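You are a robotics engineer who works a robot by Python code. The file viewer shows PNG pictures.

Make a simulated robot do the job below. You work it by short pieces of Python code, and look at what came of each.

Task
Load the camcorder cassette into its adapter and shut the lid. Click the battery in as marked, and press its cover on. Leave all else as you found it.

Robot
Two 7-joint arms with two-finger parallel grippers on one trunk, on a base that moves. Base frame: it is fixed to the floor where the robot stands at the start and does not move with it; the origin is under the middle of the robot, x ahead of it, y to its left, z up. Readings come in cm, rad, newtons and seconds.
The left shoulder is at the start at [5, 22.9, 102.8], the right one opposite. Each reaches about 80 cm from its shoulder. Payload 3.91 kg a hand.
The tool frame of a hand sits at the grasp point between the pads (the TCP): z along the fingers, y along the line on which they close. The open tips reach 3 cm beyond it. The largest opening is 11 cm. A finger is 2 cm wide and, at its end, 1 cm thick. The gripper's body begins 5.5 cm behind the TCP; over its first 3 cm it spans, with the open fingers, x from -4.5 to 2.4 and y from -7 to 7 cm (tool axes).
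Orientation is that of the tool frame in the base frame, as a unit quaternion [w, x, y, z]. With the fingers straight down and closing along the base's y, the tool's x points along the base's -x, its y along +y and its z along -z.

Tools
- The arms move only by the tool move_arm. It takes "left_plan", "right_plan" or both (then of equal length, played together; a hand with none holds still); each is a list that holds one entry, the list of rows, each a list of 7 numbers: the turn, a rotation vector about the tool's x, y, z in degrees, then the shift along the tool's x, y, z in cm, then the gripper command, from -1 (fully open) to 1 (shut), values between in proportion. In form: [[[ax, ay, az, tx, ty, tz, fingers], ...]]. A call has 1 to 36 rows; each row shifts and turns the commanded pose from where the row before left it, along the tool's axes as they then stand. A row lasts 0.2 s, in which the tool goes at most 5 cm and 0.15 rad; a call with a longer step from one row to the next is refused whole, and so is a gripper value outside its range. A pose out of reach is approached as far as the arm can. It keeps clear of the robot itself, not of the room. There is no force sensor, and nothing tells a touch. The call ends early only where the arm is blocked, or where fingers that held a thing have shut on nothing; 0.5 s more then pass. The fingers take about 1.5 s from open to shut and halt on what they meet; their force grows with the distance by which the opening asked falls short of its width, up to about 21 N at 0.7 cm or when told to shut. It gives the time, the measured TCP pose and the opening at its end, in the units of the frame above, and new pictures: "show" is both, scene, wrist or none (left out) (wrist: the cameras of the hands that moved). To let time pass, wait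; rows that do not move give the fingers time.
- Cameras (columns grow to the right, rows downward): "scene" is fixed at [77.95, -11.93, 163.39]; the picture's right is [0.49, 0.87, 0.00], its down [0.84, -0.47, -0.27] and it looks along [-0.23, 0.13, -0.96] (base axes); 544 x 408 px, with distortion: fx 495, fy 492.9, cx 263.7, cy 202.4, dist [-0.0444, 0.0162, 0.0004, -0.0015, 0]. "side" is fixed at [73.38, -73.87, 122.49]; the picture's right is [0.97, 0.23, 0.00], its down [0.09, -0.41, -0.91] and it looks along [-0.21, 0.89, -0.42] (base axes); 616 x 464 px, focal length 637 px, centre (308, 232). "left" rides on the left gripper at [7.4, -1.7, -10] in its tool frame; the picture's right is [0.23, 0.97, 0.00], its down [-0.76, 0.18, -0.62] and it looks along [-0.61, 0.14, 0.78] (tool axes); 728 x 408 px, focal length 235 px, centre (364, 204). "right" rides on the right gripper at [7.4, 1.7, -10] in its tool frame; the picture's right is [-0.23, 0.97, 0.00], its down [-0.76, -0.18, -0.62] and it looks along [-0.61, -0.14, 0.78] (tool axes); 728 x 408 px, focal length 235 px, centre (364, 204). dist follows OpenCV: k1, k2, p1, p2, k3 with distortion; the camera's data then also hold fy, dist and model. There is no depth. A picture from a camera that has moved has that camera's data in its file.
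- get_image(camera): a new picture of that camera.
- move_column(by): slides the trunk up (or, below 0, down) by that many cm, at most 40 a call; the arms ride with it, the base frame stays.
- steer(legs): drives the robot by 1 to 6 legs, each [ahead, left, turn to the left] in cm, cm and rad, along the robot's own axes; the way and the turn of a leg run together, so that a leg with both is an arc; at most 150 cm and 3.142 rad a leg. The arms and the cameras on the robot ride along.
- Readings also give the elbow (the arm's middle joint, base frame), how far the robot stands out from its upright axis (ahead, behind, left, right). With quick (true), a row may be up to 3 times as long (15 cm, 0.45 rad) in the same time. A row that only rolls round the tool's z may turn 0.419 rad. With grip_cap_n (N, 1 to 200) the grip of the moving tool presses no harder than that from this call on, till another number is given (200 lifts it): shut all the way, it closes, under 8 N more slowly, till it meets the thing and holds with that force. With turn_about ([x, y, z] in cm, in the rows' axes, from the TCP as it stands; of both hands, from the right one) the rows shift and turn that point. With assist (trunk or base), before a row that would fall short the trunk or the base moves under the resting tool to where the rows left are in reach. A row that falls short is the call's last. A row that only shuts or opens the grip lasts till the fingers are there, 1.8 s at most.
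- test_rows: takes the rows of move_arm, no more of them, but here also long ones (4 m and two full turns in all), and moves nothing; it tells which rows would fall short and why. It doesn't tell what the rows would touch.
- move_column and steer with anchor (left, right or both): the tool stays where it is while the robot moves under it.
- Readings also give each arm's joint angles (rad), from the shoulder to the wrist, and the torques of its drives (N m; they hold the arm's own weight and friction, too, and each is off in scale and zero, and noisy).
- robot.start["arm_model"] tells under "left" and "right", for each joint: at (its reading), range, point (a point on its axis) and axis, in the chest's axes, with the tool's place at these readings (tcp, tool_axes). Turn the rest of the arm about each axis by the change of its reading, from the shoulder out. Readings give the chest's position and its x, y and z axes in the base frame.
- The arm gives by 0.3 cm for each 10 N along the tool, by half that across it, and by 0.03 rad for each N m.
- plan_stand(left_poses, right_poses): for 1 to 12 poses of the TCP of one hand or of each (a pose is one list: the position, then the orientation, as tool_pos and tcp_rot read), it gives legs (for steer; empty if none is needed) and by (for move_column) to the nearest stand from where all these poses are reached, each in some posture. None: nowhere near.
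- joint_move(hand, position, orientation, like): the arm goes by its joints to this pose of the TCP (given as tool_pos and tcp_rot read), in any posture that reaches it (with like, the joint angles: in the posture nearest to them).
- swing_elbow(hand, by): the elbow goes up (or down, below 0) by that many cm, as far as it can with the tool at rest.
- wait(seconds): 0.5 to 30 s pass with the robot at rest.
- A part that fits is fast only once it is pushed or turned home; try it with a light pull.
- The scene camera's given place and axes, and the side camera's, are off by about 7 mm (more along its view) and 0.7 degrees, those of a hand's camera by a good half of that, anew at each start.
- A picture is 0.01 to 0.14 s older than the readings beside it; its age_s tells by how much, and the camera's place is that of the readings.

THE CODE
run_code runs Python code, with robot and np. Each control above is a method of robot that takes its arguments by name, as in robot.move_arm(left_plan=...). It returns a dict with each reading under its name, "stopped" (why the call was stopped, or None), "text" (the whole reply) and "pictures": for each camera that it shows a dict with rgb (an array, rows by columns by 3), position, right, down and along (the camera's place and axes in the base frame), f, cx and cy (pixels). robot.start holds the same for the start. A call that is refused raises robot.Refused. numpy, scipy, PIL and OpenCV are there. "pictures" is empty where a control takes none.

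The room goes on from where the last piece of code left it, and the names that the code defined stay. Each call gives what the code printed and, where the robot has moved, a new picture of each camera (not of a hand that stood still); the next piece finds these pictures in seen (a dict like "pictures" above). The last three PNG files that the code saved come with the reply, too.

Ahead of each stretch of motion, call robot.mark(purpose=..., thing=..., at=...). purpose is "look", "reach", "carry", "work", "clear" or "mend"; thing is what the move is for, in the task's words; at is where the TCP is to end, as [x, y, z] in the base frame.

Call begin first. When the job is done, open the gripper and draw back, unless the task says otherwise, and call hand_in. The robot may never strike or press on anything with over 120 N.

Request:
begin()

```text
The code runs in /workdir/runs/start0.
time: 0.0
left_tool_pos: [43.35, 16.16, 95.3]
left_tcp_rot: [0.0, 0.0, 1.0, 0.0]
left_grip_width: 11.01
left_joint angles: [1.484, 0.649, -1.082, 1.817, 1.611, -2.011, 1.161]
left_joint torques: [13.35, -0.61, 5.19, 1.32, 0.08, -0.24, 0.01]
left_elbow: [30.5, 40.19, 101.65]
right_tool_pos: [37.32, -18.71, 100.45]
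right_tcp_rot: [0.0, -0.001, 1.0, 0.001]
right_grip_width: 11.01
right_joint angles: [1.679, 0.803, -1.122, 1.995, -1.262, 2.011, -1.864]
right_joint torques: [10.87, -0.29, 5.33, -1.88, 0.0, -0.01, 0.17]
right_elbow: [27.68, -43.83, 105.92]
trunk travel left (down, up): [-24.8, 25.5]
robot x, y, heading: [-0.18, 0.1, 0.005]
stands out: [47.9, 29.5, 47.3, 50.8]
chest position: [-0.13, 0.02, 102.86]
chest axes: [[1.0, 0.0, 0.0], [0.0, 1.0, 0.0], [0.0, 0.0, 1.0]]
at 0 s; pictures: scene, right, left, side
```

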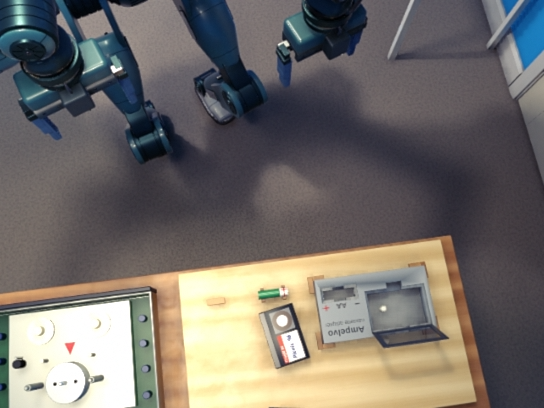

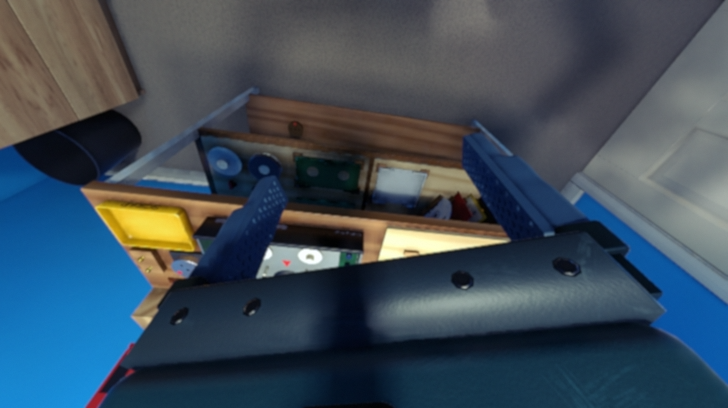

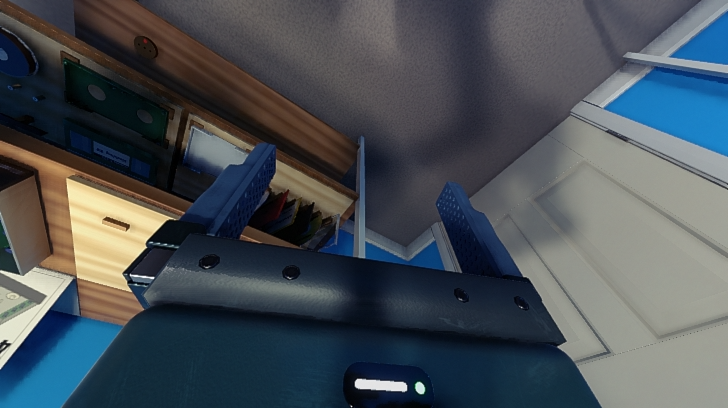

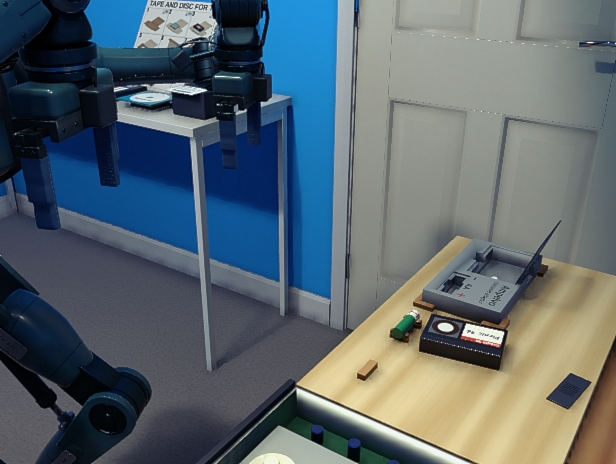

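```python
from PIL import Image
import cv2
print(robot.start.keys())
print(robot.start['text'])
for k,v in robot.start['pictures'].items():
    print(k,{a:b for a,b in v.items() if a!='rgb'})
print(robot.start['arm_model'])
def crop(p,box,s,name):
    im=Image.fromarray(p['rgb'] if isinstance(p,dict) else p).crop(box)
    im=im.resize((int(im.width*s),int(im.height*s)),Image.BICUBIC); im.save(name)
P=robot.start['pictures']
crop(P['scene'],(190,230,490,408),4,'a.png')
crop(P['side'],(340,210,616,420),4,'b.png')
```

```text
dict_keys(['stopped', 'text', 'time', 'left_tool_pos', 'left_tcp_rot', 'left_grip_width', 'left_joint angles', 'left_joint torques', 'left_elbow', 'right_tool_pos', 'right_tcp_rot', 'right_grip_width', 'right_joint angles', 'right_joint torques', 'right_elbow', 'trunk travel left (down, up)', 'robot x, y, heading', 'stands out', 'chest position', 'chest axes', 'pictures', 'arm_model'])
time: 0.0
left_tool_pos: [43.35, 16.16, 95.3]
left_tcp_rot: [0.0, 0.0, 1.0, 0.0]
left_grip_width: 11.01
left_joint angles: [1.484, 0.649, -1.082, 1.817, 1.611, -2.011, 1.161]
left_joint torques: [13.35, -0.61, 5.19, 1.32, 0.08, -0.24, 0.01]
left_elbow: [30.5, 40.19, 101.65]
right_tool_pos: [37.32, -18.71, 100.45]
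right_tcp_rot: [0.0, -0.001, 1.0, 0.001]
right_grip_width: 11.01
right_joint angles: [1.679, 0.803, -1.122, 1.995, -1.262, 2.011, -1.864]
right_joint torques: [10.87, -0.29, 5.33, -1.88, 0.0, -0.01, 0.17]
right_elbow: [27.68, -43.83, 105.92]
trunk travel left (down, up): [-24.8, 25.5]
robot x, y, heading: [-0.18, 0.1, 0.005]
stands out: [47.9, 29.5, 47.3, 50.8]
chest position: [-0.13, 0.02, 102.86]
chest axes: [[1.0, 0.0, 0.0], [0.0, 1.0, 0.0], [0.0, 0.0, 1.0]]
scene {'position': array([ 77.95, -11.93, 163.39]), 'right': array([0.4878, 0.873 , 0.    ]), 'down': array([ 0.841 , -0.4699, -0.268 ]), 'along': array([-0.2339,  0.1307, -0.9634]), 'f': 495.0, 'cx': 263.7, 'cy': 202.4, 'fy': 492.9, 'dist': array([-0.0444,  0.0162,  0.0004, -0.0015,  0.    ]), 'model': 'radial', 'age_s': 0.022}
right {'position': array([ 29.8 , -17.  , 110.52]), 'right': array([0.2272, 0.9738, 0.0013]), 'down': array([ 0.7614, -0.1785,  0.6232]), 'along': array([ 0.6071, -0.1406, -0.782 ]), 'f': 235.2, 'cx': 364.0, 'cy': 204.0, 'age_s': 0.02}
left {'position': array([ 35.87,  14.61, 105.44]), 'right': array([-0.2272,  0.9739, -0.0012]), 'down': array([0.7621, 0.1785, 0.6223]), 'along': array([ 0.6063,  0.1405, -0.7827]), 'f': 235.2, 'cx': 364.0, 'cy': 204.0, 'age_s': 0.034}
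side {'position': array([ 73.38, -73.87, 122.49]), 'right': array([0.9738, 0.2275, 0.    ]), 'down': array([ 0.0949, -0.406 , -0.9089]), 'along': array([-0.2068,  0.8851, -0.417 ]), 'f': 637.4, 'cx': 308.0, 'cy': 232.0, 'age_s': 0.047}
{'left': {'at': [1.48388, 0.64891, -1.08245, 1.81759, 1.61042, -2.0101, 1.16029], 'range': [[-1.15192, 2.96706], [-0.40143, 2.56563], [-2.56563, 2.56563], [0.03491, 2.51327], [-2.86234, 2.86234], [-2.00713, 2.00713], [-3.00197, 3.00197]], 'point': [[5.0, 16.46, 0.0], [5.0, 22.9, 0.0], [12.38, 28.52, -0.64], [30.75, 40.23, -1.3], [36.04, 33.09, 2.85], [43.4, 16.16, 11.53], [43.4, 16.16, 6.03]], 'axis': [[0.0, -1.0, 0.0], [0.0868, 0.0, 0.9962], [-0.7937, -0.6044, 0.0691], [0.2059, -0.3738, -0.9044], [-0.3611, 0.8299, -0.4252], [-0.9169, -0.399, -0.0001], [0.0, 0.0, 1.0]], 'slides': [False, False, False, False, False, False, False], 'tcp': [43.4, 16.16, -7.47], 'tool_axes': [[-1.0, 0.0, 0.0], [0.0, 1.0, 0.0], [0.0, 0.0, -1.0]]}, 'right': {'at': [1.67953, 0.80285, -1.12225, 1.99404, -1.26205, 2.00992, -1.86331], 'range': [[-1.15192, 2.96706], [-0.40143, 2.56563], [-2.56563, 2.56563], [0.03491, 2.51327], [-2.86234, 2.86234], [-2.00713, 2.00713], [-3.00197, 3.00197]], 'point': [[5.0, -16.46, 0.0], [5.0, -22.9, 0.0], [11.42, -29.59, 0.7], [27.6, -43.95, 3.34], [31.86, -36.43, 7.98], [37.18, -18.76, 16.67], [37.18, -18.75, 11.17]], 'axis': [[0.0, -1.0, 0.0], [0.1085, 0.0, -0.9941], [0.6906, -0.7193, 0.0754], [-0.4079, -0.3012, 0.8619], [0.2609, 0.8662, 0.4262], [-0.9575, 0.2884, 0.0002], [0.0001, 0.0011, -1.0]], 'slides': [False, False, False, False, False, False, False], 'tcp': [37.18, -18.74, -2.33], 'tool_axes': [[-1.0, 0.0001, -0.0001], [0.0001, 1.0, 0.0011], [0.0001, 0.0011, -1.0]]}}
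at 0 s; pictures: a.png, b.png
```

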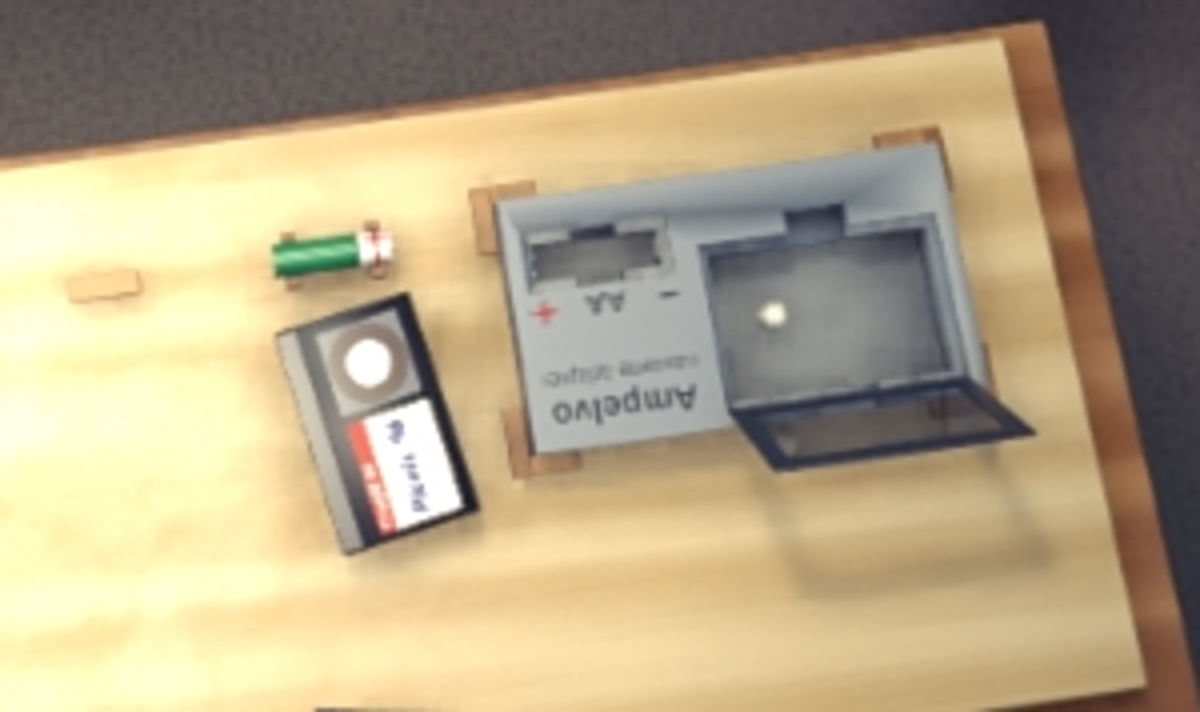

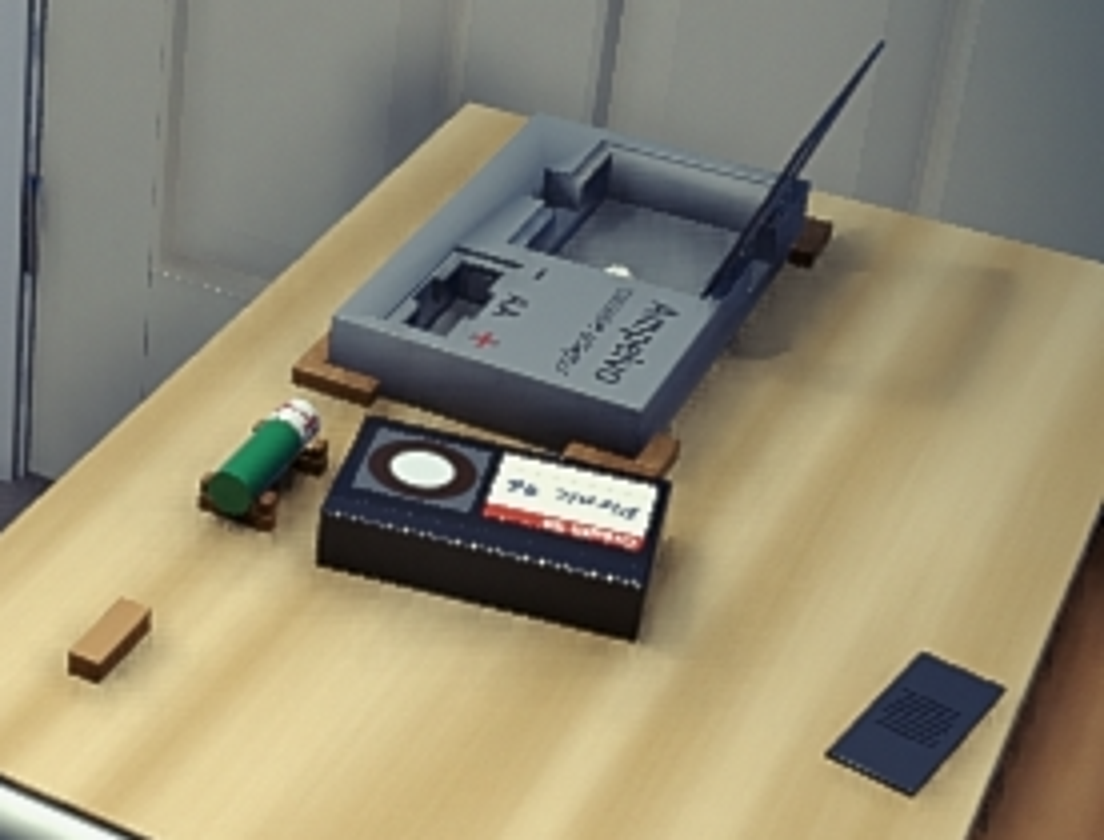

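```python
def ray(p,u,v):
    if 'dist' in p:
        K=np.array([[p['f'],0,p['cx']],[0,p['fy'],p['cy']],[0,0,1.]])
        x,y=cv2.undistortPoints(np.array([[[u,v]]],float),K,np.array(p['dist']))[0,0]
    else:
        x=(u-p['cx'])/p['f'];y=(v-p['cy'])/p['f']
    d=np.array(p['along'])+x*np.array(p['right'])+y*np.array(p['down'])
    return np.array(p['position'],float),d/np.linalg.norm(d)
def proj(p,X):
    X=np.atleast_2d(np.array(X,float))-p['position']
    c=np.stack([X@p['right'],X@p['down'],X@p['along']],1)
    if 'dist' in p:
        K=np.array([[p['f'],0,p['cx']],[0,p['fy'],p['cy']],[0,0,1.]])
        return cv2.projectPoints(c,np.zeros(3),np.zeros(3),K,np.array(p['dist']))[0][:,0]
    return np.stack([p['cx']+p['f']*c[:,0]/c[:,2],p['cy']+p['f']*c[:,1]/c[:,2]],1)
def onz(p,u,v,z):
    o,d=ray(p,u,v);return o+d*(z-o[2])/d[2]
def tri(*obs):
    A=np.zeros((3,3));b=np.zeros(3);R=[]
    for p,u,v in obs:
        o,d=ray(p,u,v);M=np.eye(3)-np.outer(d,d);A+=M;b+=M@o;R.append((o,M))
    X=np.linalg.solve(A,b)
    return X.round(2),np.round([np.linalg.norm(M@(X-o)) for o,M in R],2)
np.set_printoptions(suppress=True,precision=3,linewidth=150)
S=P['scene'];D=P['side']
sa=lambda x,y:(S,190+x/4-.5,230+y/4-.5)
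sb=lambda x,y:(D,340+x/4-.5,210+y/4-.5)
pairs={'ad top nearR':((497,203),(332,316)),'ad top farR':((535,455),(642,411)),'ad top nearL':((937,143),(537,114)),
'lid tipL':((1035,432),(884,42)),
'cas1':((277,333),(323,512)),'cas2':((408,292),(366,417)),'cas3':((480,512),(670,479)),'cas4':((346,556),(641,584)),
'reel':((368,363),(422,469)),'plus':((544,313),(485,340)),'minus':((669,294),(541,273)),
'boardcorner':((1002,39),(470,103)),'block':((104,286),(110,633)),'spindle':((772,314),(619,270))}
for k,(a,b) in pairs.items(): print(k,*tri(sa(*a),sb(*b)))
# average several pictures
def avg(cam,n=8):
    ps=[robot.get_image(camera=cam) for i in range(n)]
    ps=[q['pictures'][cam] if 'pictures' in q else q for q in ps]
    p=dict(ps[-1]);p['rgb']=np.mean([q['rgb'] for q in ps],0).round().astype(np.uint8);return p
D2=avg('side');S2=avg('scene')
crop(D2,(100,0,260,130),7,'a.png')
crop(D2,(410,215,570,345),7,'b.png')
crop(S2,(300,250,460,360),7,'c.png')
```

```text
ad top nearR [72.59 -0.08 81.17] [1.16 1.16]
ad top farR [82.11 -3.84 81.27] [1.08 1.08]
ad top nearL [79.31 17.32 81.22] [1.34 1.34]
lid tipL [90.1  12.26 87.55] [1.19 1.19]
cas1 [ 72.91 -10.58  80.57] [0.98 0.98]
cas2 [73.96 -5.05 80.57] [1.11 1.11]
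cas3 [82.9  -6.84 80.86] [1.14 1.14]
cas4 [ 81.81 -12.35  80.79] [1.08 1.08]
reel [75.7  -7.91 80.77] [1.07 1.07]
plus [77.43 -0.68 81.3 ] [1.13 1.13]
minus [79.23  4.17 81.37] [1.18 1.18]
boardcorner [76.96 23.28 78.71] [1.37 1.37]
block [ 67.59 -15.98  79.28] [1.02 1.02]
spindle [82.05  7.77 79.94] [1.2 1.2]
at 0 s; pictures: a.png, b.png, c.png
```

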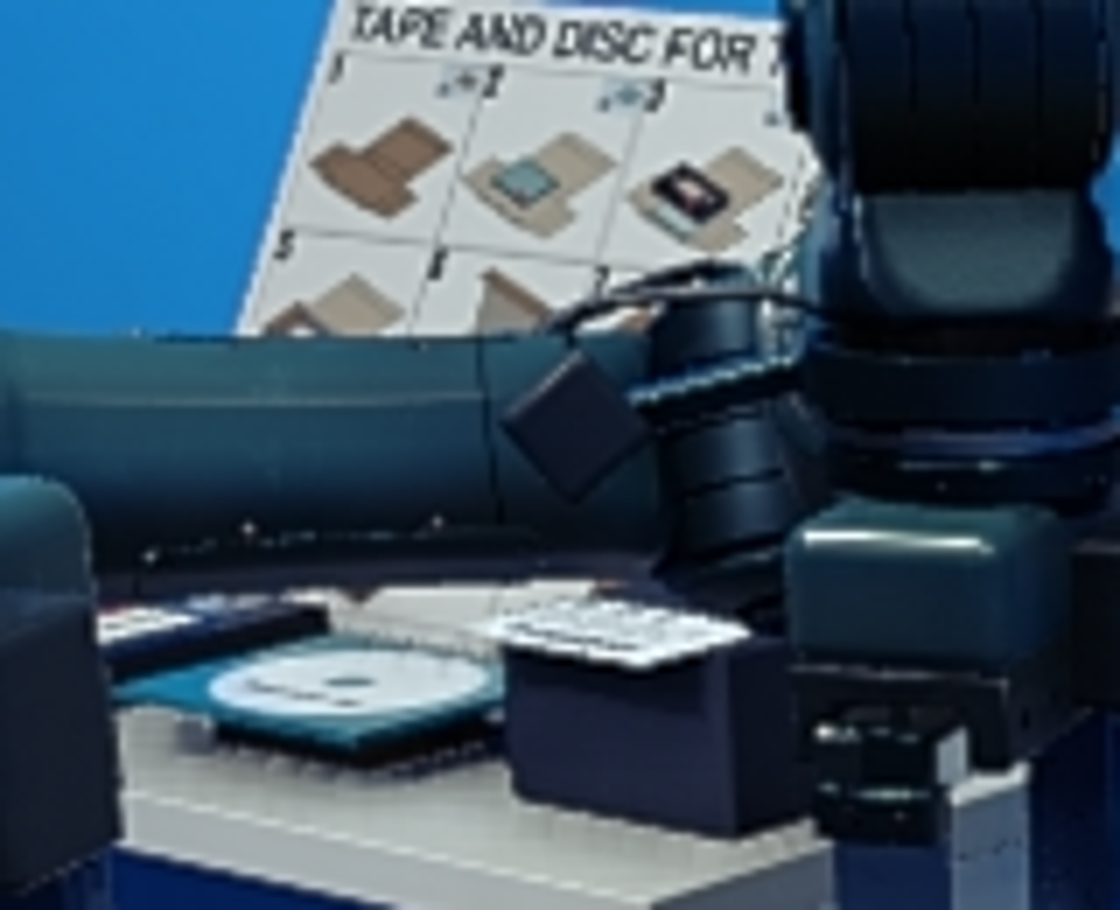

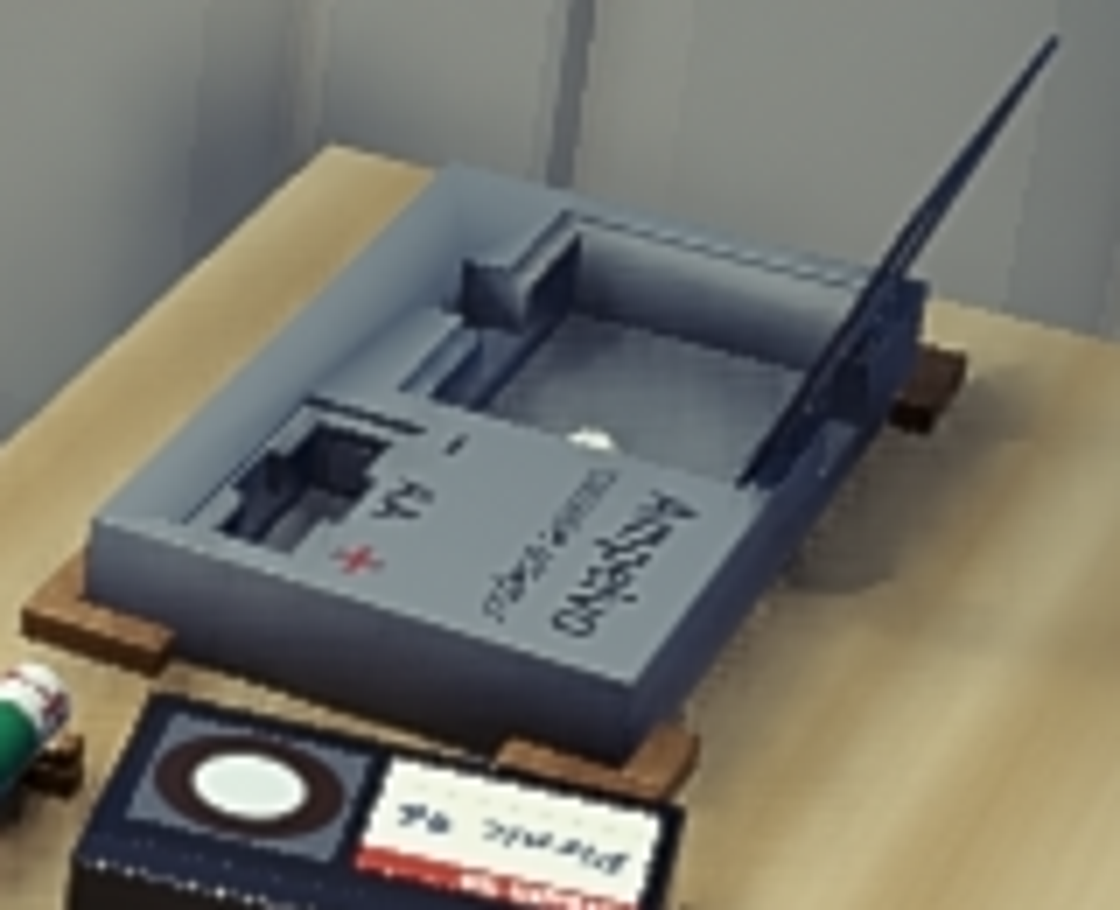

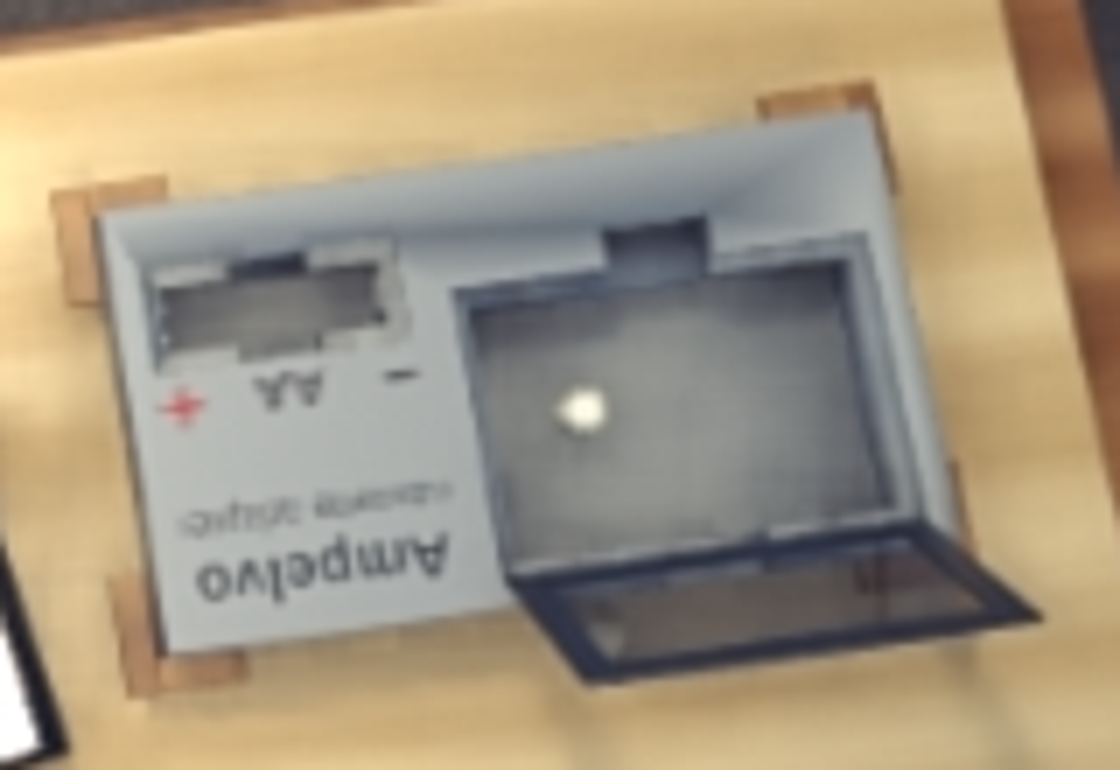

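```python
from scipy.spatial.transform import Rotation as Rot
from PIL import ImageDraw
def Rq(q): return Rot.from_quat([q[1],q[2],q[3],q[0]]).as_matrix()
def qR(R):
    q=Rot.from_matrix(R).as_quat();return [q[3],q[0],q[1],q[2]]
def view(p,box,s,name,pts=None,lines=None,gamma=1):
    a=p['rgb']
    if gamma!=1:a=(255*(a/255.)**gamma).astype(np.uint8)
    im=Image.fromarray(a).crop(box)
    im=im.resize((int(im.width*s),int(im.height*s)),Image.BICUBIC);d=ImageDraw.Draw(im)
    T=lambda X:(proj(p,X)+.5-np.array(box[:2]))*s
    if pts is not None:
        for x,y in T(pts): d.ellipse([x-2,y-2,x+2,y+2],outline=(255,0,0))
    for L in lines or []:
        d.line([tuple(x) for x in T(L)],fill=(255,0,255),width=1)
    im.save(name)
st=robot.start
pts=[]
for h in('left','right'):
    R=Rq(st[h+'_tcp_rot']);t=np.array(st[h+'_tool_pos'])
    for y in(-6.5,-5.5,5.5,6.5):
        for x in(-1,1): pts.append(t+R@[x,y,3])
view(S2,(0,0,380,170),3.5,'a.png',pts,gamma=.7)
view(D2,(0,60,290,250),4.5,'b.png',pts,gamma=.7)
view(D2,(530,360,610,420),12,'c.png',gamma=.7)
print(tri((S,247,95),(D,118,400)))
print([onz(*sb(*x),78.7) for x in[(826,755),(924,651),(1005,689),(912,796)]])
L0=P['left'];R0=P['right']
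print('shelf front left',tri((L0,357,196),(R0,520,175)))
print('shelf tray corner',tri((L0,186,114),(R0,368,153)))
print('socket',tri((L0,145,45),(R0,295,129)))
print('board corner',tri((L0,67,179),(R0,387,229),(S,179,273)))
print('leg foot',tri((L0,361,138),(R0,475,124)))
```

```text
(array([16.18, 15.64, 39.45]), array([2.16, 2.16]))
[array([ 85.536, -16.015,  78.7  ]), array([ 88.648, -10.742,  78.7  ]), array([ 90.567, -12.017,  78.7  ]), array([ 87.521, -17.204,  78.7  ])]
shelf front left (array([79.2 , 22.35, 46.41]), array([0.17, 0.17]))
shelf tray corner (array([ 62.15, -22.97,  47.15]), array([1.38, 1.38]))
socket (array([ 59.3 , -53.73,  12.87]), array([0.12, 0.12]))
board corner (array([ 61.18, -19.6 ,  79.03]), array([0.24, 0.25, 0.45]))
leg foot (array([76.92, 22.6 ,  6.92]), array([0.34, 0.34]))
at 0 s; pictures: a.png, b.png, c.png
```

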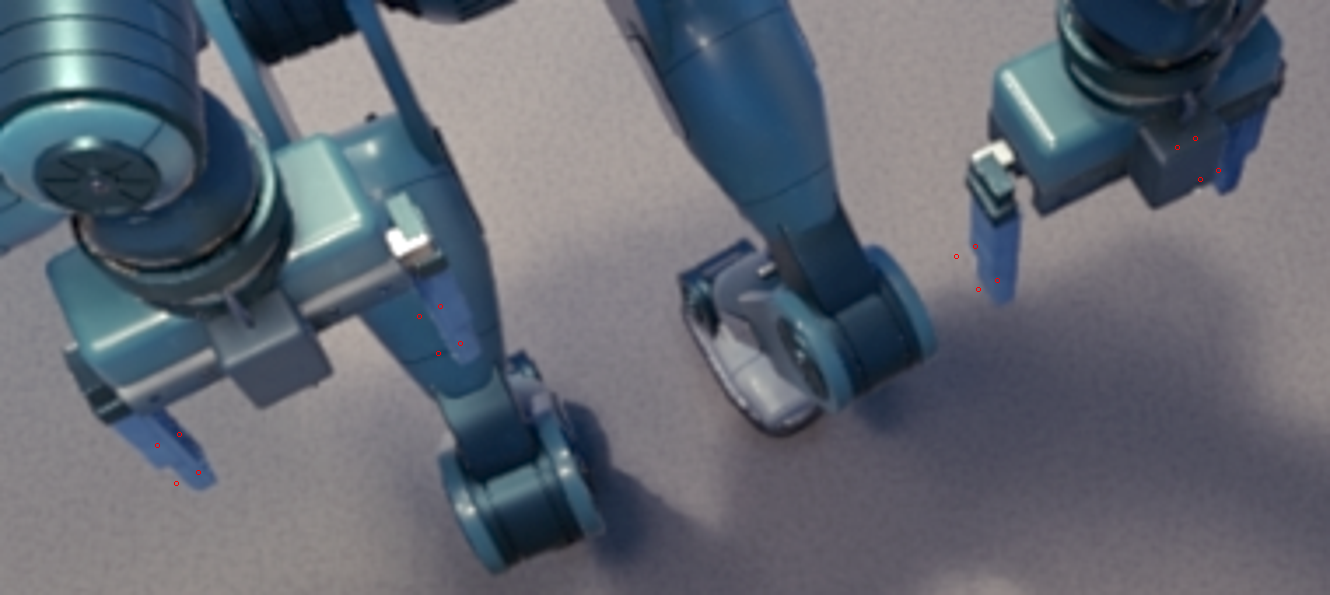

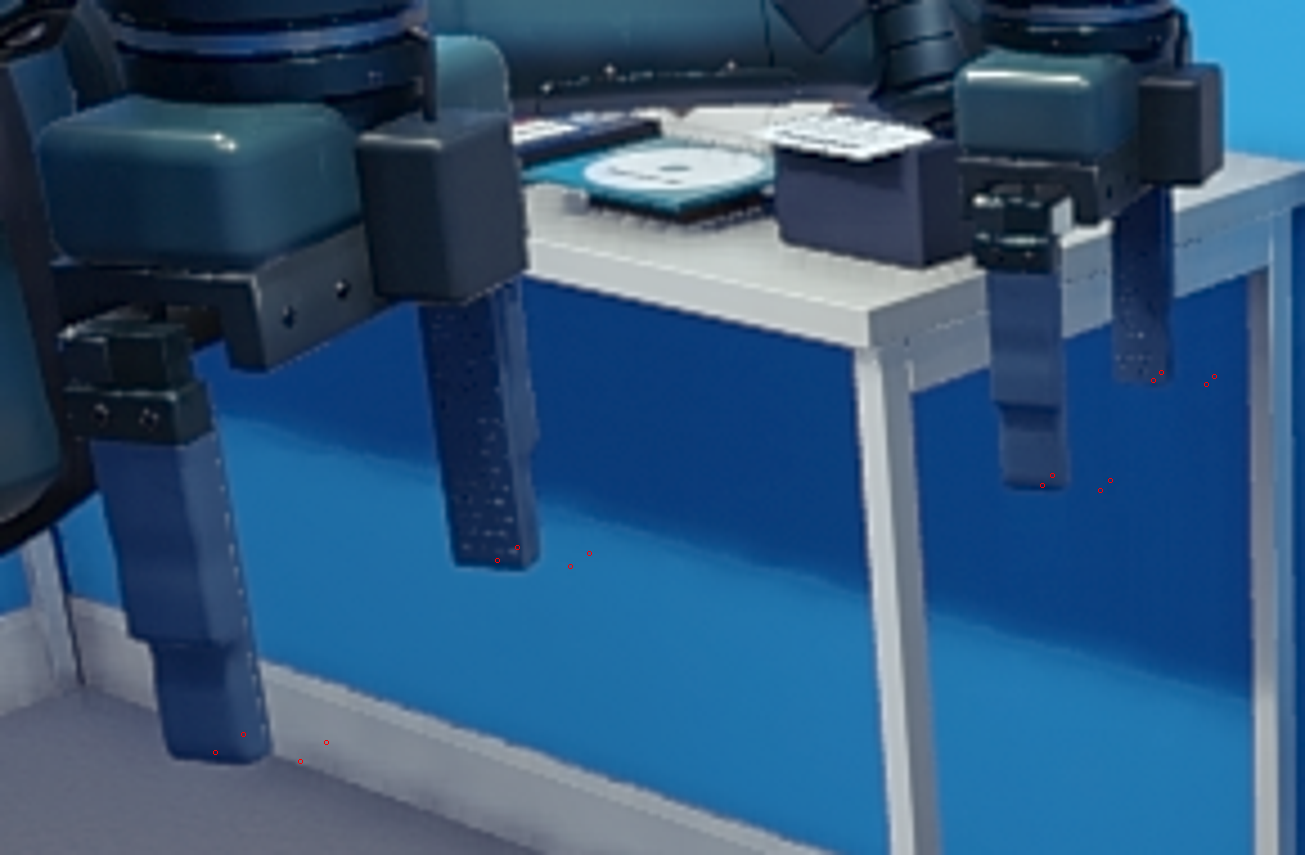

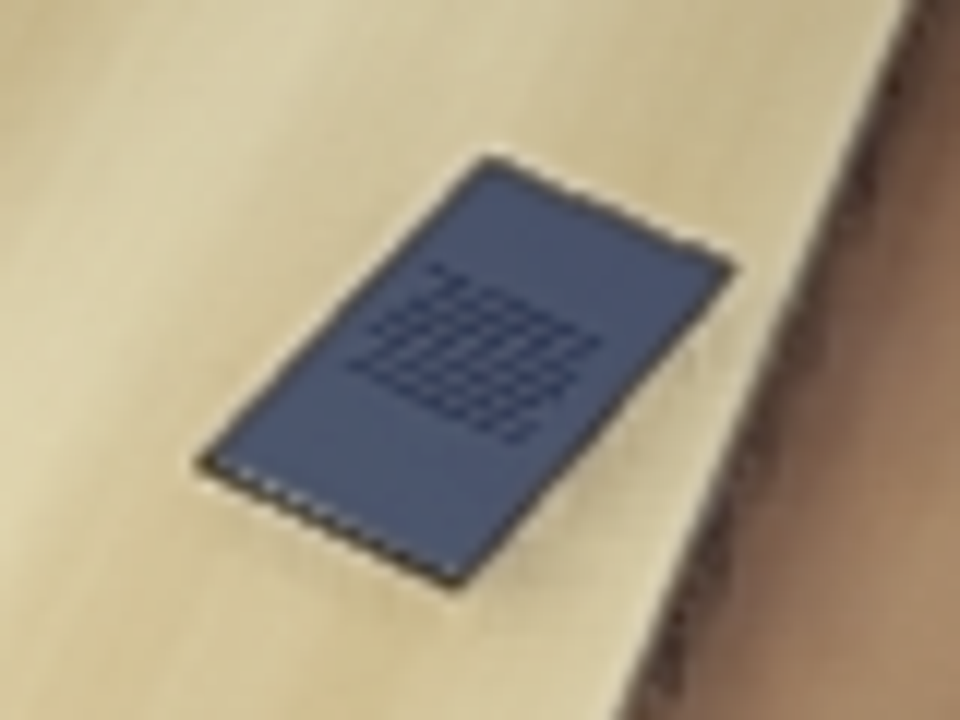

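```python
from scipy.optimize import least_squares
def adj(p,c):
    q=dict(p);R=Rot.from_rotvec(c[3:6]).as_matrix()
    q['position']=np.array(p['position'])+c[:3]
    for k in('right','down','along'):q[k]=R@np.array(p[k])
    return q
def tp(st,h,x): return np.array(st[h+'_tool_pos'])+Rq(st[h+'_tcp_rot'])@np.array(x,float)
known=[]
for h,y,uv in[('right',-6,(219,752)),('right',6,(497,562)),('left',-6,(1036,484)),('left',6,(1145,378))]:
    known.append((1,tp(st,h,[0,y,3]),np.array(uv)/4.5+[0,60]-.5,1))
for h,y,uv in[('right',-6,(205,487)),('right',6,(467,362)),('left',-6,(1005,300)),('left',6,(1229,190))]:
    known.append((0,tp(st,h,[-1,y,3]),np.array(uv)/3.5-.5,1))
names=list(pairs)
def res(x):
    C=[adj(S,x[:6]),adj(D,x[6:12])];r=[x[:3]/.7,x[3:6]/.012,x[6:9]/.7,x[9:12]/.012]
    for c,X,uv,s in known:r.append((proj(C[c],X)[0]-uv)/s)
    for i,k in enumerate(names):
        X=x[12+3*i:15+3*i];a,b=pairs[k]
        r.append((proj(C[0],X)[0]-sa(*a)[1:])/.7);r.append((proj(C[1],X)[0]-sb(*b)[1:])/.7)
    return np.concatenate(r)
x0=np.r_[np.zeros(12),np.concatenate([tri(sa(*pairs[k][0]),sb(*pairs[k][1]))[0] for k in names])]
o=least_squares(res,x0);cS=o.x[:6];cD=o.x[6:12];print(cS,cD,o.cost)
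W={k:o.x[12+3*i:15+3*i] for i,k in enumerate(names)}
for k in W:print(k,W[k])
Sc=adj(S2,cS);Dc=adj(D2,cD)
O=W['ad top nearR'].copy();v=W['ad top nearL']-O;print(np.linalg.norm(v));th=np.arctan2(v[1],v[0])-np.pi/2;print('heading',th,np.degrees(th))
U=np.array([np.cos(th),np.sin(th),0]);V=np.array([-np.sin(th),np.cos(th),0]);Z=np.array([0,0,1.])
def uv(X):X=np.array(X)-O;return np.array([X@U,X@V,X[2]+O[2]]).round(2)
for k in W:print(k,uv(W[k]))
zb=W['boardcorner'][2]
print('cover',[uv(onz(Dc,*sb(*x)[1:],zb+.3)) for x in[(826,755),(924,651),(1005,689),(912,796)]])
print('batt',[uv(onz(Sc,*sa(*x)[1:],zb+1.2)) for x in[(273,261),(393,246)]])
print('edge',[uv(onz(Sc,*sa(*x)[1:],zb-.5)) for x in[(0,158),(1042,20)]])
print('bay',[uv(onz(Sc,300+x/7-.5,250+y/7-.5,O[2]-.2)) for x,y in[(470,310),(850,262),(905,515),(510,570),(603,232),(706,217)]])
print('bbay',[uv(onz(Sc,300+x/7-.5,250+y/7-.5,O[2])) for x,y in[(143,268),(395,238),(412,340),(156,372)]])
print('knee',uv(tri((Sc,247,95),(Dc,118,400))[0]),tri((Sc,247,95),(Dc,118,400)),'robot',uv([0,0,0]),'shelf',uv([79.2,22.35,46.4]))
```

```text
[-0.224 -0.053 -0.191 -0.001  0.009  0.008] [ 0.441  0.143  0.262 -0.001 -0.005 -0.008] 3.0987875064859196
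ad top nearR [72.71  -0.322 81.604]
ad top farR [82.189 -4.051 81.617]
ad top nearL [79.387 16.972 81.592]
lid tipL [90.154 11.982 87.79 ]
cas1 [ 73.058 -10.741  80.995]
cas2 [74.075 -5.257 80.985]
cas3 [82.954 -7.026 81.195]
cas4 [ 81.877 -12.499  81.137]
reel [75.808 -8.09  81.168]
plus [77.523 -0.911 81.687]
minus [79.313  3.911 81.746]
boardcorner [77.051 22.875 79.119]
block [ 67.732 -16.106  79.738]
spindle [82.125  7.489 80.297]
18.538388531442077
heading -0.368495174831837 -21.113218288799658
ad top nearR [ 0.   0.  81.6]
ad top farR [10.19 -0.06 81.62]
ad top nearL [-0.   18.54 81.59]
lid tipL [11.84 17.76 87.79]
cas1 [ 4.08 -9.59 81.  ]
cas2 [ 3.05 -4.11 80.99]
cas3 [11.97 -2.56 81.2 ]
cas4 [12.94 -8.06 81.14]
reel [ 5.69 -6.13 81.17]
plus [ 4.7   1.18 81.69]
minus [ 4.64  6.33 81.75]
boardcorner [-4.31 23.2  79.12]
block [  1.04 -16.52  79.74]
spindle [ 5.97 10.68 80.3 ]
cover [array([ 18.77, -10.24,  79.42]), array([19.81, -4.27, 79.42]), array([22.03, -4.76, 79.42]), array([ 21.02, -10.64,  79.42])]
batt [array([ 1.02, -9.42, 80.32]), array([ 1.08, -4.4 , 80.32])]
edge [array([ -5.03, -20.45,  78.62]), array([-4.95, 25.35, 78.62])]
bay [array([ 3.38,  8.27, 81.4 ]), array([ 3.5 , 17.37, 81.4 ]), array([ 9.39, 17.4 , 81.4 ]), array([ 9.34,  8.09, 81.4 ]), array([ 2.01, 11.72, 81.4 ]), array([ 2.  , 14.21, 81.4 ])]
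bbay [array([ 1.39,  0.82, 81.6 ]), array([ 1.5 ,  6.79, 81.6 ]), array([ 3.89,  6.76, 81.6 ]), array([ 3.8 ,  0.73, 81.6 ])]
knee [-57.79  -5.75  40.5 ] (array([16.73, 15.13, 40.5 ]), array([0.56, 0.56])) robot [-67.94 -25.89   0.  ] shelf [-2.11 23.49 46.4 ]
at 0 s; pictures: none, as the robot has not moved
```

```python
AM=robot.start['arm_model']
def fk(h,q):
    m=AM[h];R=np.eye(3);t=np.zeros(3);el=None
    for i in range(7):
        a=np.array(m['axis'][i]);p=np.array(m['point'][i])
        if i==3:el=R@p+t
        Ri=Rot.from_rotvec(a/np.linalg.norm(a)*(q[i]-m['at'][i])).as_matrix()
        t=t+R@(p-Ri@p);R=R@Ri
    return R@np.array(m['tcp'])+t,R@np.array(m['tool_axes']).T,el
R0=np.diag([-1.,1,-1])
Rz=lambda d:Rot.from_euler('z',d,degrees=True).as_matrix()
def ik(h,p,R,q0):
    rg=np.array(AM[h]['range']);mid=rg.mean(1);hw=(rg[:,1]-rg[:,0])/2
    def f(q):
        a,B,_=fk(h,q);return np.r_[a-p,30*Rot.from_matrix(B@R.T).as_rotvec(),.1*((q-mid)/hw)**3]
    o=least_squares(f,np.clip(q0,rg[:,0]+.01,rg[:,1]-.01),bounds=(rg[:,0],rg[:,1]))
    return o.x,np.linalg.norm(o.fun[:6]),np.min(hw-abs(o.x-mid))
for su,sv,cz in[(-33,-12,103),(-33,-12,113)]:
    print(su,sv,cz)
    for n,(a,b,z,y) in dict(cas=(8,-6,83,10),casup=(6,3,92,60),bay=(6.4,12.8,83,90),lid=(13,12.8,92,90),bat=(1,-7,82,90),batup=(1,-7,90,90),bb=(2.6,3.8,83,-90),cov=(20.3,-7.5,82,-100),cov0=(20.3,-7.5,82,-10)).items():
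        q0=np.array(AM['left']['at']);q0[6]+=np.radians(y)
        q,e,m=ik('left',np.array([a-su,b-sv,z-cz]),Rz(y)@R0,q0);print(n,q,round(e,3),round(m,2),fk('left',q)[2]+[su,sv,cz])
```

```text
-33 -12 103
cas [ 1.693  0.457 -1.744  1.856  1.644 -1.427  1.558] 0.0 0.58 [  0.512  22.819 106.169]
casup [ 1.973  0.752 -1.771  2.021  1.867 -1.517  2.279] 0.0 0.49 [ -5.777  30.645 112.019]
bay [ 1.625  1.066 -1.669  2.075  1.569 -1.514  2.579] 0.0 0.42 [-11.27   37.066 103.71 ]
lid [ 1.928  0.899 -1.788  1.766  1.799 -1.593  2.416] 0.0 0.41 [ -8.342  33.949 109.883]
bat [ 0.997  0.377 -1.068  2.065  1.195 -2.007  3.002] 1.722 0.0 [-2.724 20.683 87.819]
batup [ 2.264  0.35  -2.066  2.069  2.088 -1.117  3.002] 0.001 0.0 [ -4.532  19.889 121.263]
bb [ 1.686  0.832 -1.736  2.193  1.588 -1.461 -0.217] 0.0 0.32 [ -5.778  32.492 105.252]
cov [ 1.596  0.249 -1.679  1.255  1.626 -1.482 -0.743] 0.0 0.53 [  2.53   16.619 103.552]
cov0 [ 1.596  0.249 -1.679  1.255  1.626 -1.482  0.828] 0.0 0.53 [  2.53   16.619 103.553]
-33 -12 113
cas [ 1.4    0.446 -1.72   1.791  1.369 -1.389  1.549] 0.0 0.62 [  0.351  22.491 107.808]
casup [ 1.652  0.767 -1.732  2.055  1.573 -1.451  2.33 ] 0.0 0.46 [ -4.362  30.995 114.595]
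bay [ 1.153  1.029 -1.441  2.007  1.28  -1.454  2.552] 0.0 0.45 [-11.729  36.439 106.065]
lid [ 1.601  0.924 -1.674  1.798  1.571 -1.49   2.444] 0.0 0.52 [ -7.733  34.44  113.414]
bat [ 0.909  0.427 -1.288  2.008  1.012 -1.787  3.002] 0.001 0.0 [-4.781 22.008 95.606]
batup [ 0.941  0.369 -1.078  2.068  1.129 -2.007  3.002] 0.979 0.0 [-3.553 20.439 96.374]
bb [ 1.333  0.815 -1.693  2.121  1.274 -1.409 -0.23 ] 0.0 0.39 [ -5.989  32.1   107.417]
cov [ 1.353  0.22  -1.615  1.17   1.409 -1.405 -0.777] 0.0 0.6 [  1.944  15.721 106.275]
cov0 [ 1.353  0.22  -1.614  1.17   1.408 -1.405  0.794] 0.0 0.6 [  1.942  15.721 106.271]
at 0 s; pictures: none, as the robot has not moved
```

```python
T=dict(cas=(8,-6,83,10),bay=(6.4,12.8,83,90),bayup=(6.4,12.8,92,90),lidp=(3,12.8,85,90),bat=(1,-7,82,90),batup=(1,-7,90,90),bb=(2.6,3.8,83,-90),cov=(20.3,-7.5,82,-100))
for su in(-33,-36,-39):
  for sv in(-16,-20,-24,-28):
    for cz in(103,110):
      ms=[]
      for n,(a,b,z,y) in T.items():
        q0=np.array(AM['left']['at']);q0[6]+=np.radians(y)
        q,e,m=ik('left',np.array([a-su,b-sv,z-cz]),Rz(y)@R0,q0);ms.append(round(m,2) if e<.05 else -1)
      print(su,sv,cz,np.array(ms))
```

```text
-33 -16 103 [ 0.57  0.46  0.35  0.33 -1.    0.    0.3   0.53]
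-33 -16 110 [ 0.6   0.49  0.45  0.35  0.   -1.    0.33  0.59]
-33 -20 103 [0.54 0.46 0.31 0.36 0.   0.04 0.29 0.53]
-33 -20 110 [0.58 0.53 0.42 0.38 0.01 0.   0.33 0.59]
-33 -24 103 [0.51 0.44 0.27 0.39 0.07 0.12 0.3  0.53]
-33 -24 110 [0.55 0.58 0.4  0.44 0.11 0.07 0.34 0.59]
-33 -28 103 [0.5  0.44 0.24 0.39 0.19 0.22 0.34 0.52]
-33 -28 110 [0.54 0.59 0.39 0.51 0.23 0.19 0.38 0.59]
-36 -16 103 [0.56 0.48 0.37 0.44 0.   0.05 0.41 0.51]
-36 -16 110 [0.6  0.56 0.46 0.46 0.01 0.   0.45 0.57]
-36 -20 103 [0.55 0.47 0.33 0.42 0.05 0.11 0.41 0.51]
-36 -20 110 [0.6  0.57 0.44 0.5  0.08 0.05 0.44 0.58]
-36 -24 103 [0.53 0.45 0.3  0.4  0.14 0.19 0.42 0.51]
-36 -24 110 [0.59 0.57 0.42 0.54 0.18 0.15 0.46 0.58]
-36 -28 103 [0.52 0.45 0.27 0.39 0.26 0.29 0.45 0.51]
-36 -28 110 [0.58 0.58 0.41 0.55 0.28 0.26 0.49 0.58]
-39 -16 103 [0.55 0.49 0.38 0.46 0.06 0.13 0.52 0.49]
-39 -16 110 [0.6  0.56 0.47 0.54 0.09 0.06 0.57 0.56]
-39 -20 103 [0.54 0.48 0.35 0.43 0.13 0.19 0.5  0.49]
-39 -20 110 [0.59 0.57 0.45 0.54 0.16 0.14 0.56 0.56]
-39 -24 103 [0.53 0.46 0.32 0.42 0.22 0.26 0.48 0.5 ]
-39 -24 110 [0.59 0.57 0.43 0.54 0.24 0.22 0.57 0.57]
-39 -28 103 [0.52 0.46 0.3  0.4  0.33 0.35 0.47 0.5 ]
-39 -28 110 [0.59 0.58 0.42 0.54 0.34 0.33 0.58 0.57]
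at 0 s; pictures: none, as the robot has not moved
```

```python
deck=tri((Sc,153,288),(Dc,294,380));print('deck corner',deck)
assert deck[0][2]<92
def B(a,b,z): return O*[1,1,0]+a*U+b*V+z*Z
tgt=B(-37,-26,0);x,y,h=st['robot x, y, heading']
dth=th-h;t=Rz(-np.degrees(h))@(tgt-[x,y,0])
leg=Rz(-np.degrees(dth/2))@t*(dth/2)/np.sin(dth/2);print(tgt,leg,dth)
robot.mark(purpose='reach',thing='camcorder cassette',at=B(6.4,-9.8,95.3).round(1).tolist())
st=robot.steer(legs=[[float(leg[0]),float(leg[1]),float(dth)]]);print(st['text'])
print(uv(st['left_tool_pos']))
```

```text
deck corner (array([ 61.4 , -23.87,  82.83]), array([0.04, 0.04]))
[ 28.828 -11.248   0.   ] [30.76  -5.953  0.   ] -0.37349517483183703
time: 2.4
left_tool_pos: [75.05, -12.41, 95.32]
left_tcp_rot: [0.0, 0.188, 0.982, 0.0]
left_grip_width: 11.01
left_joint angles: [1.484, 0.649, -1.082, 1.817, 1.611, -2.011, 1.161]
left_joint torques: [13.02, -0.12, 5.3, 1.47, 0.07, -0.24, 0.03]
left_elbow: [72.11, 14.63, 101.6]
right_tool_pos: [56.33, -42.58, 100.34]
right_tcp_rot: [-0.001, 0.188, 0.982, 0.0]
right_grip_width: 11.01
right_joint angles: [1.679, 0.803, -1.122, 1.995, -1.262, 2.011, -1.864]
right_joint torques: [10.9, -0.53, 5.5, -1.81, 0.01, -0.02, 0.16]
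right_elbow: [38.25, -62.24, 106.37]
trunk travel left (down, up): [-24.7, 25.6]
robot x, y, heading: [28.58, -11.06, -0.376]
stands out: [47.9, 29.5, 47.3, 50.8]
chest position: [28.77, -11.33, 102.76]
chest axes: [[0.9289, -0.3702, -0.0001], [0.3702, 0.9289, 0.0001], [0.0001, -0.0001, 1.0]]
[  6.54 -10.43  95.32]
at 2 s; pictures: scene, right, left, side
```

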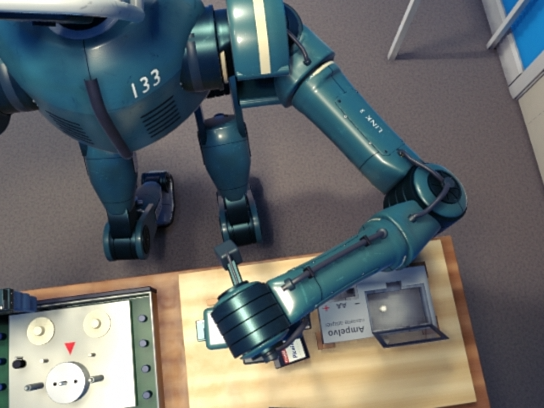

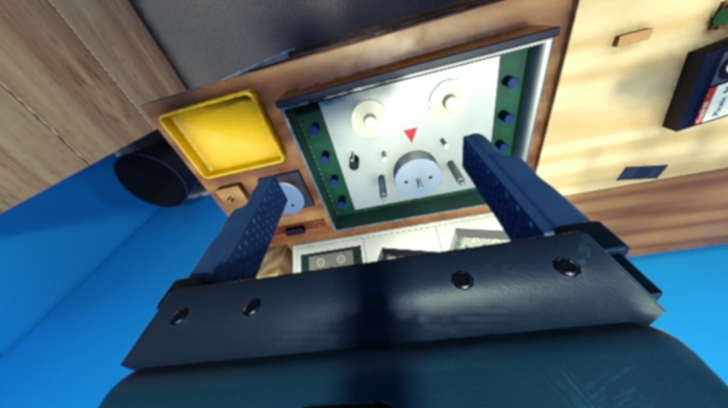

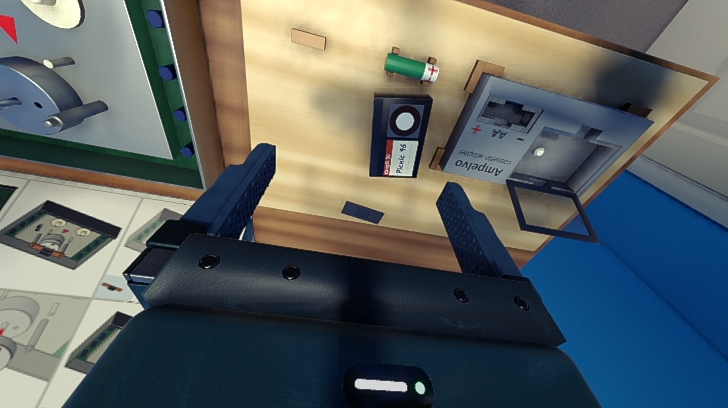

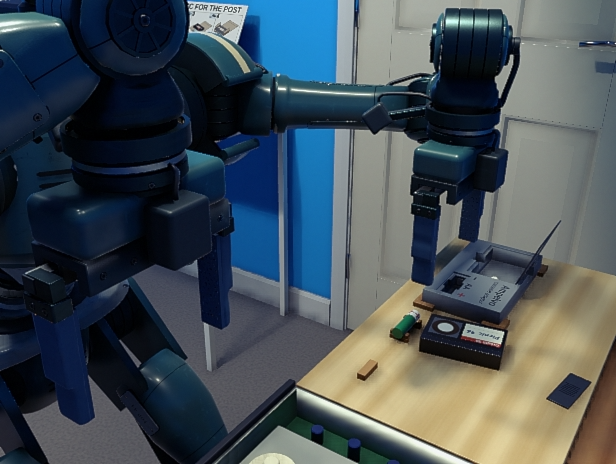

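```python
st1=st
L1=avg('left',6);D3=avg('side',6);R1=avg('right',6)
print({a:b for a,b in L1.items() if a!='rgb'})
view(L1,(420,50,670,250),5.5,'a.png',gamma=.75)
view(L1,(280,15,460,235),5.5,'b.png',gamma=.75)
pts=[tp(st,'left',[x,y,3]) for x in(-1,1) for y in(-6.5,-5.5,5.5,6.5)]
view(adj(D3,cD),(380,170,540,390),5.5,'c.png',pts,gamma=.7)
```

```text
{'position': array([ 67.48, -11.29, 105.42]), 'right': array([0.149, 0.989, 0.002]), 'down': array([ 0.774, -0.117,  0.622]), 'along': array([ 0.615, -0.091, -0.783]), 'f': 235.2, 'cx': 364.0, 'cy': 204.0, 'age_s': 0.026}
at 2 s; pictures: a.png, b.png, c.png
```

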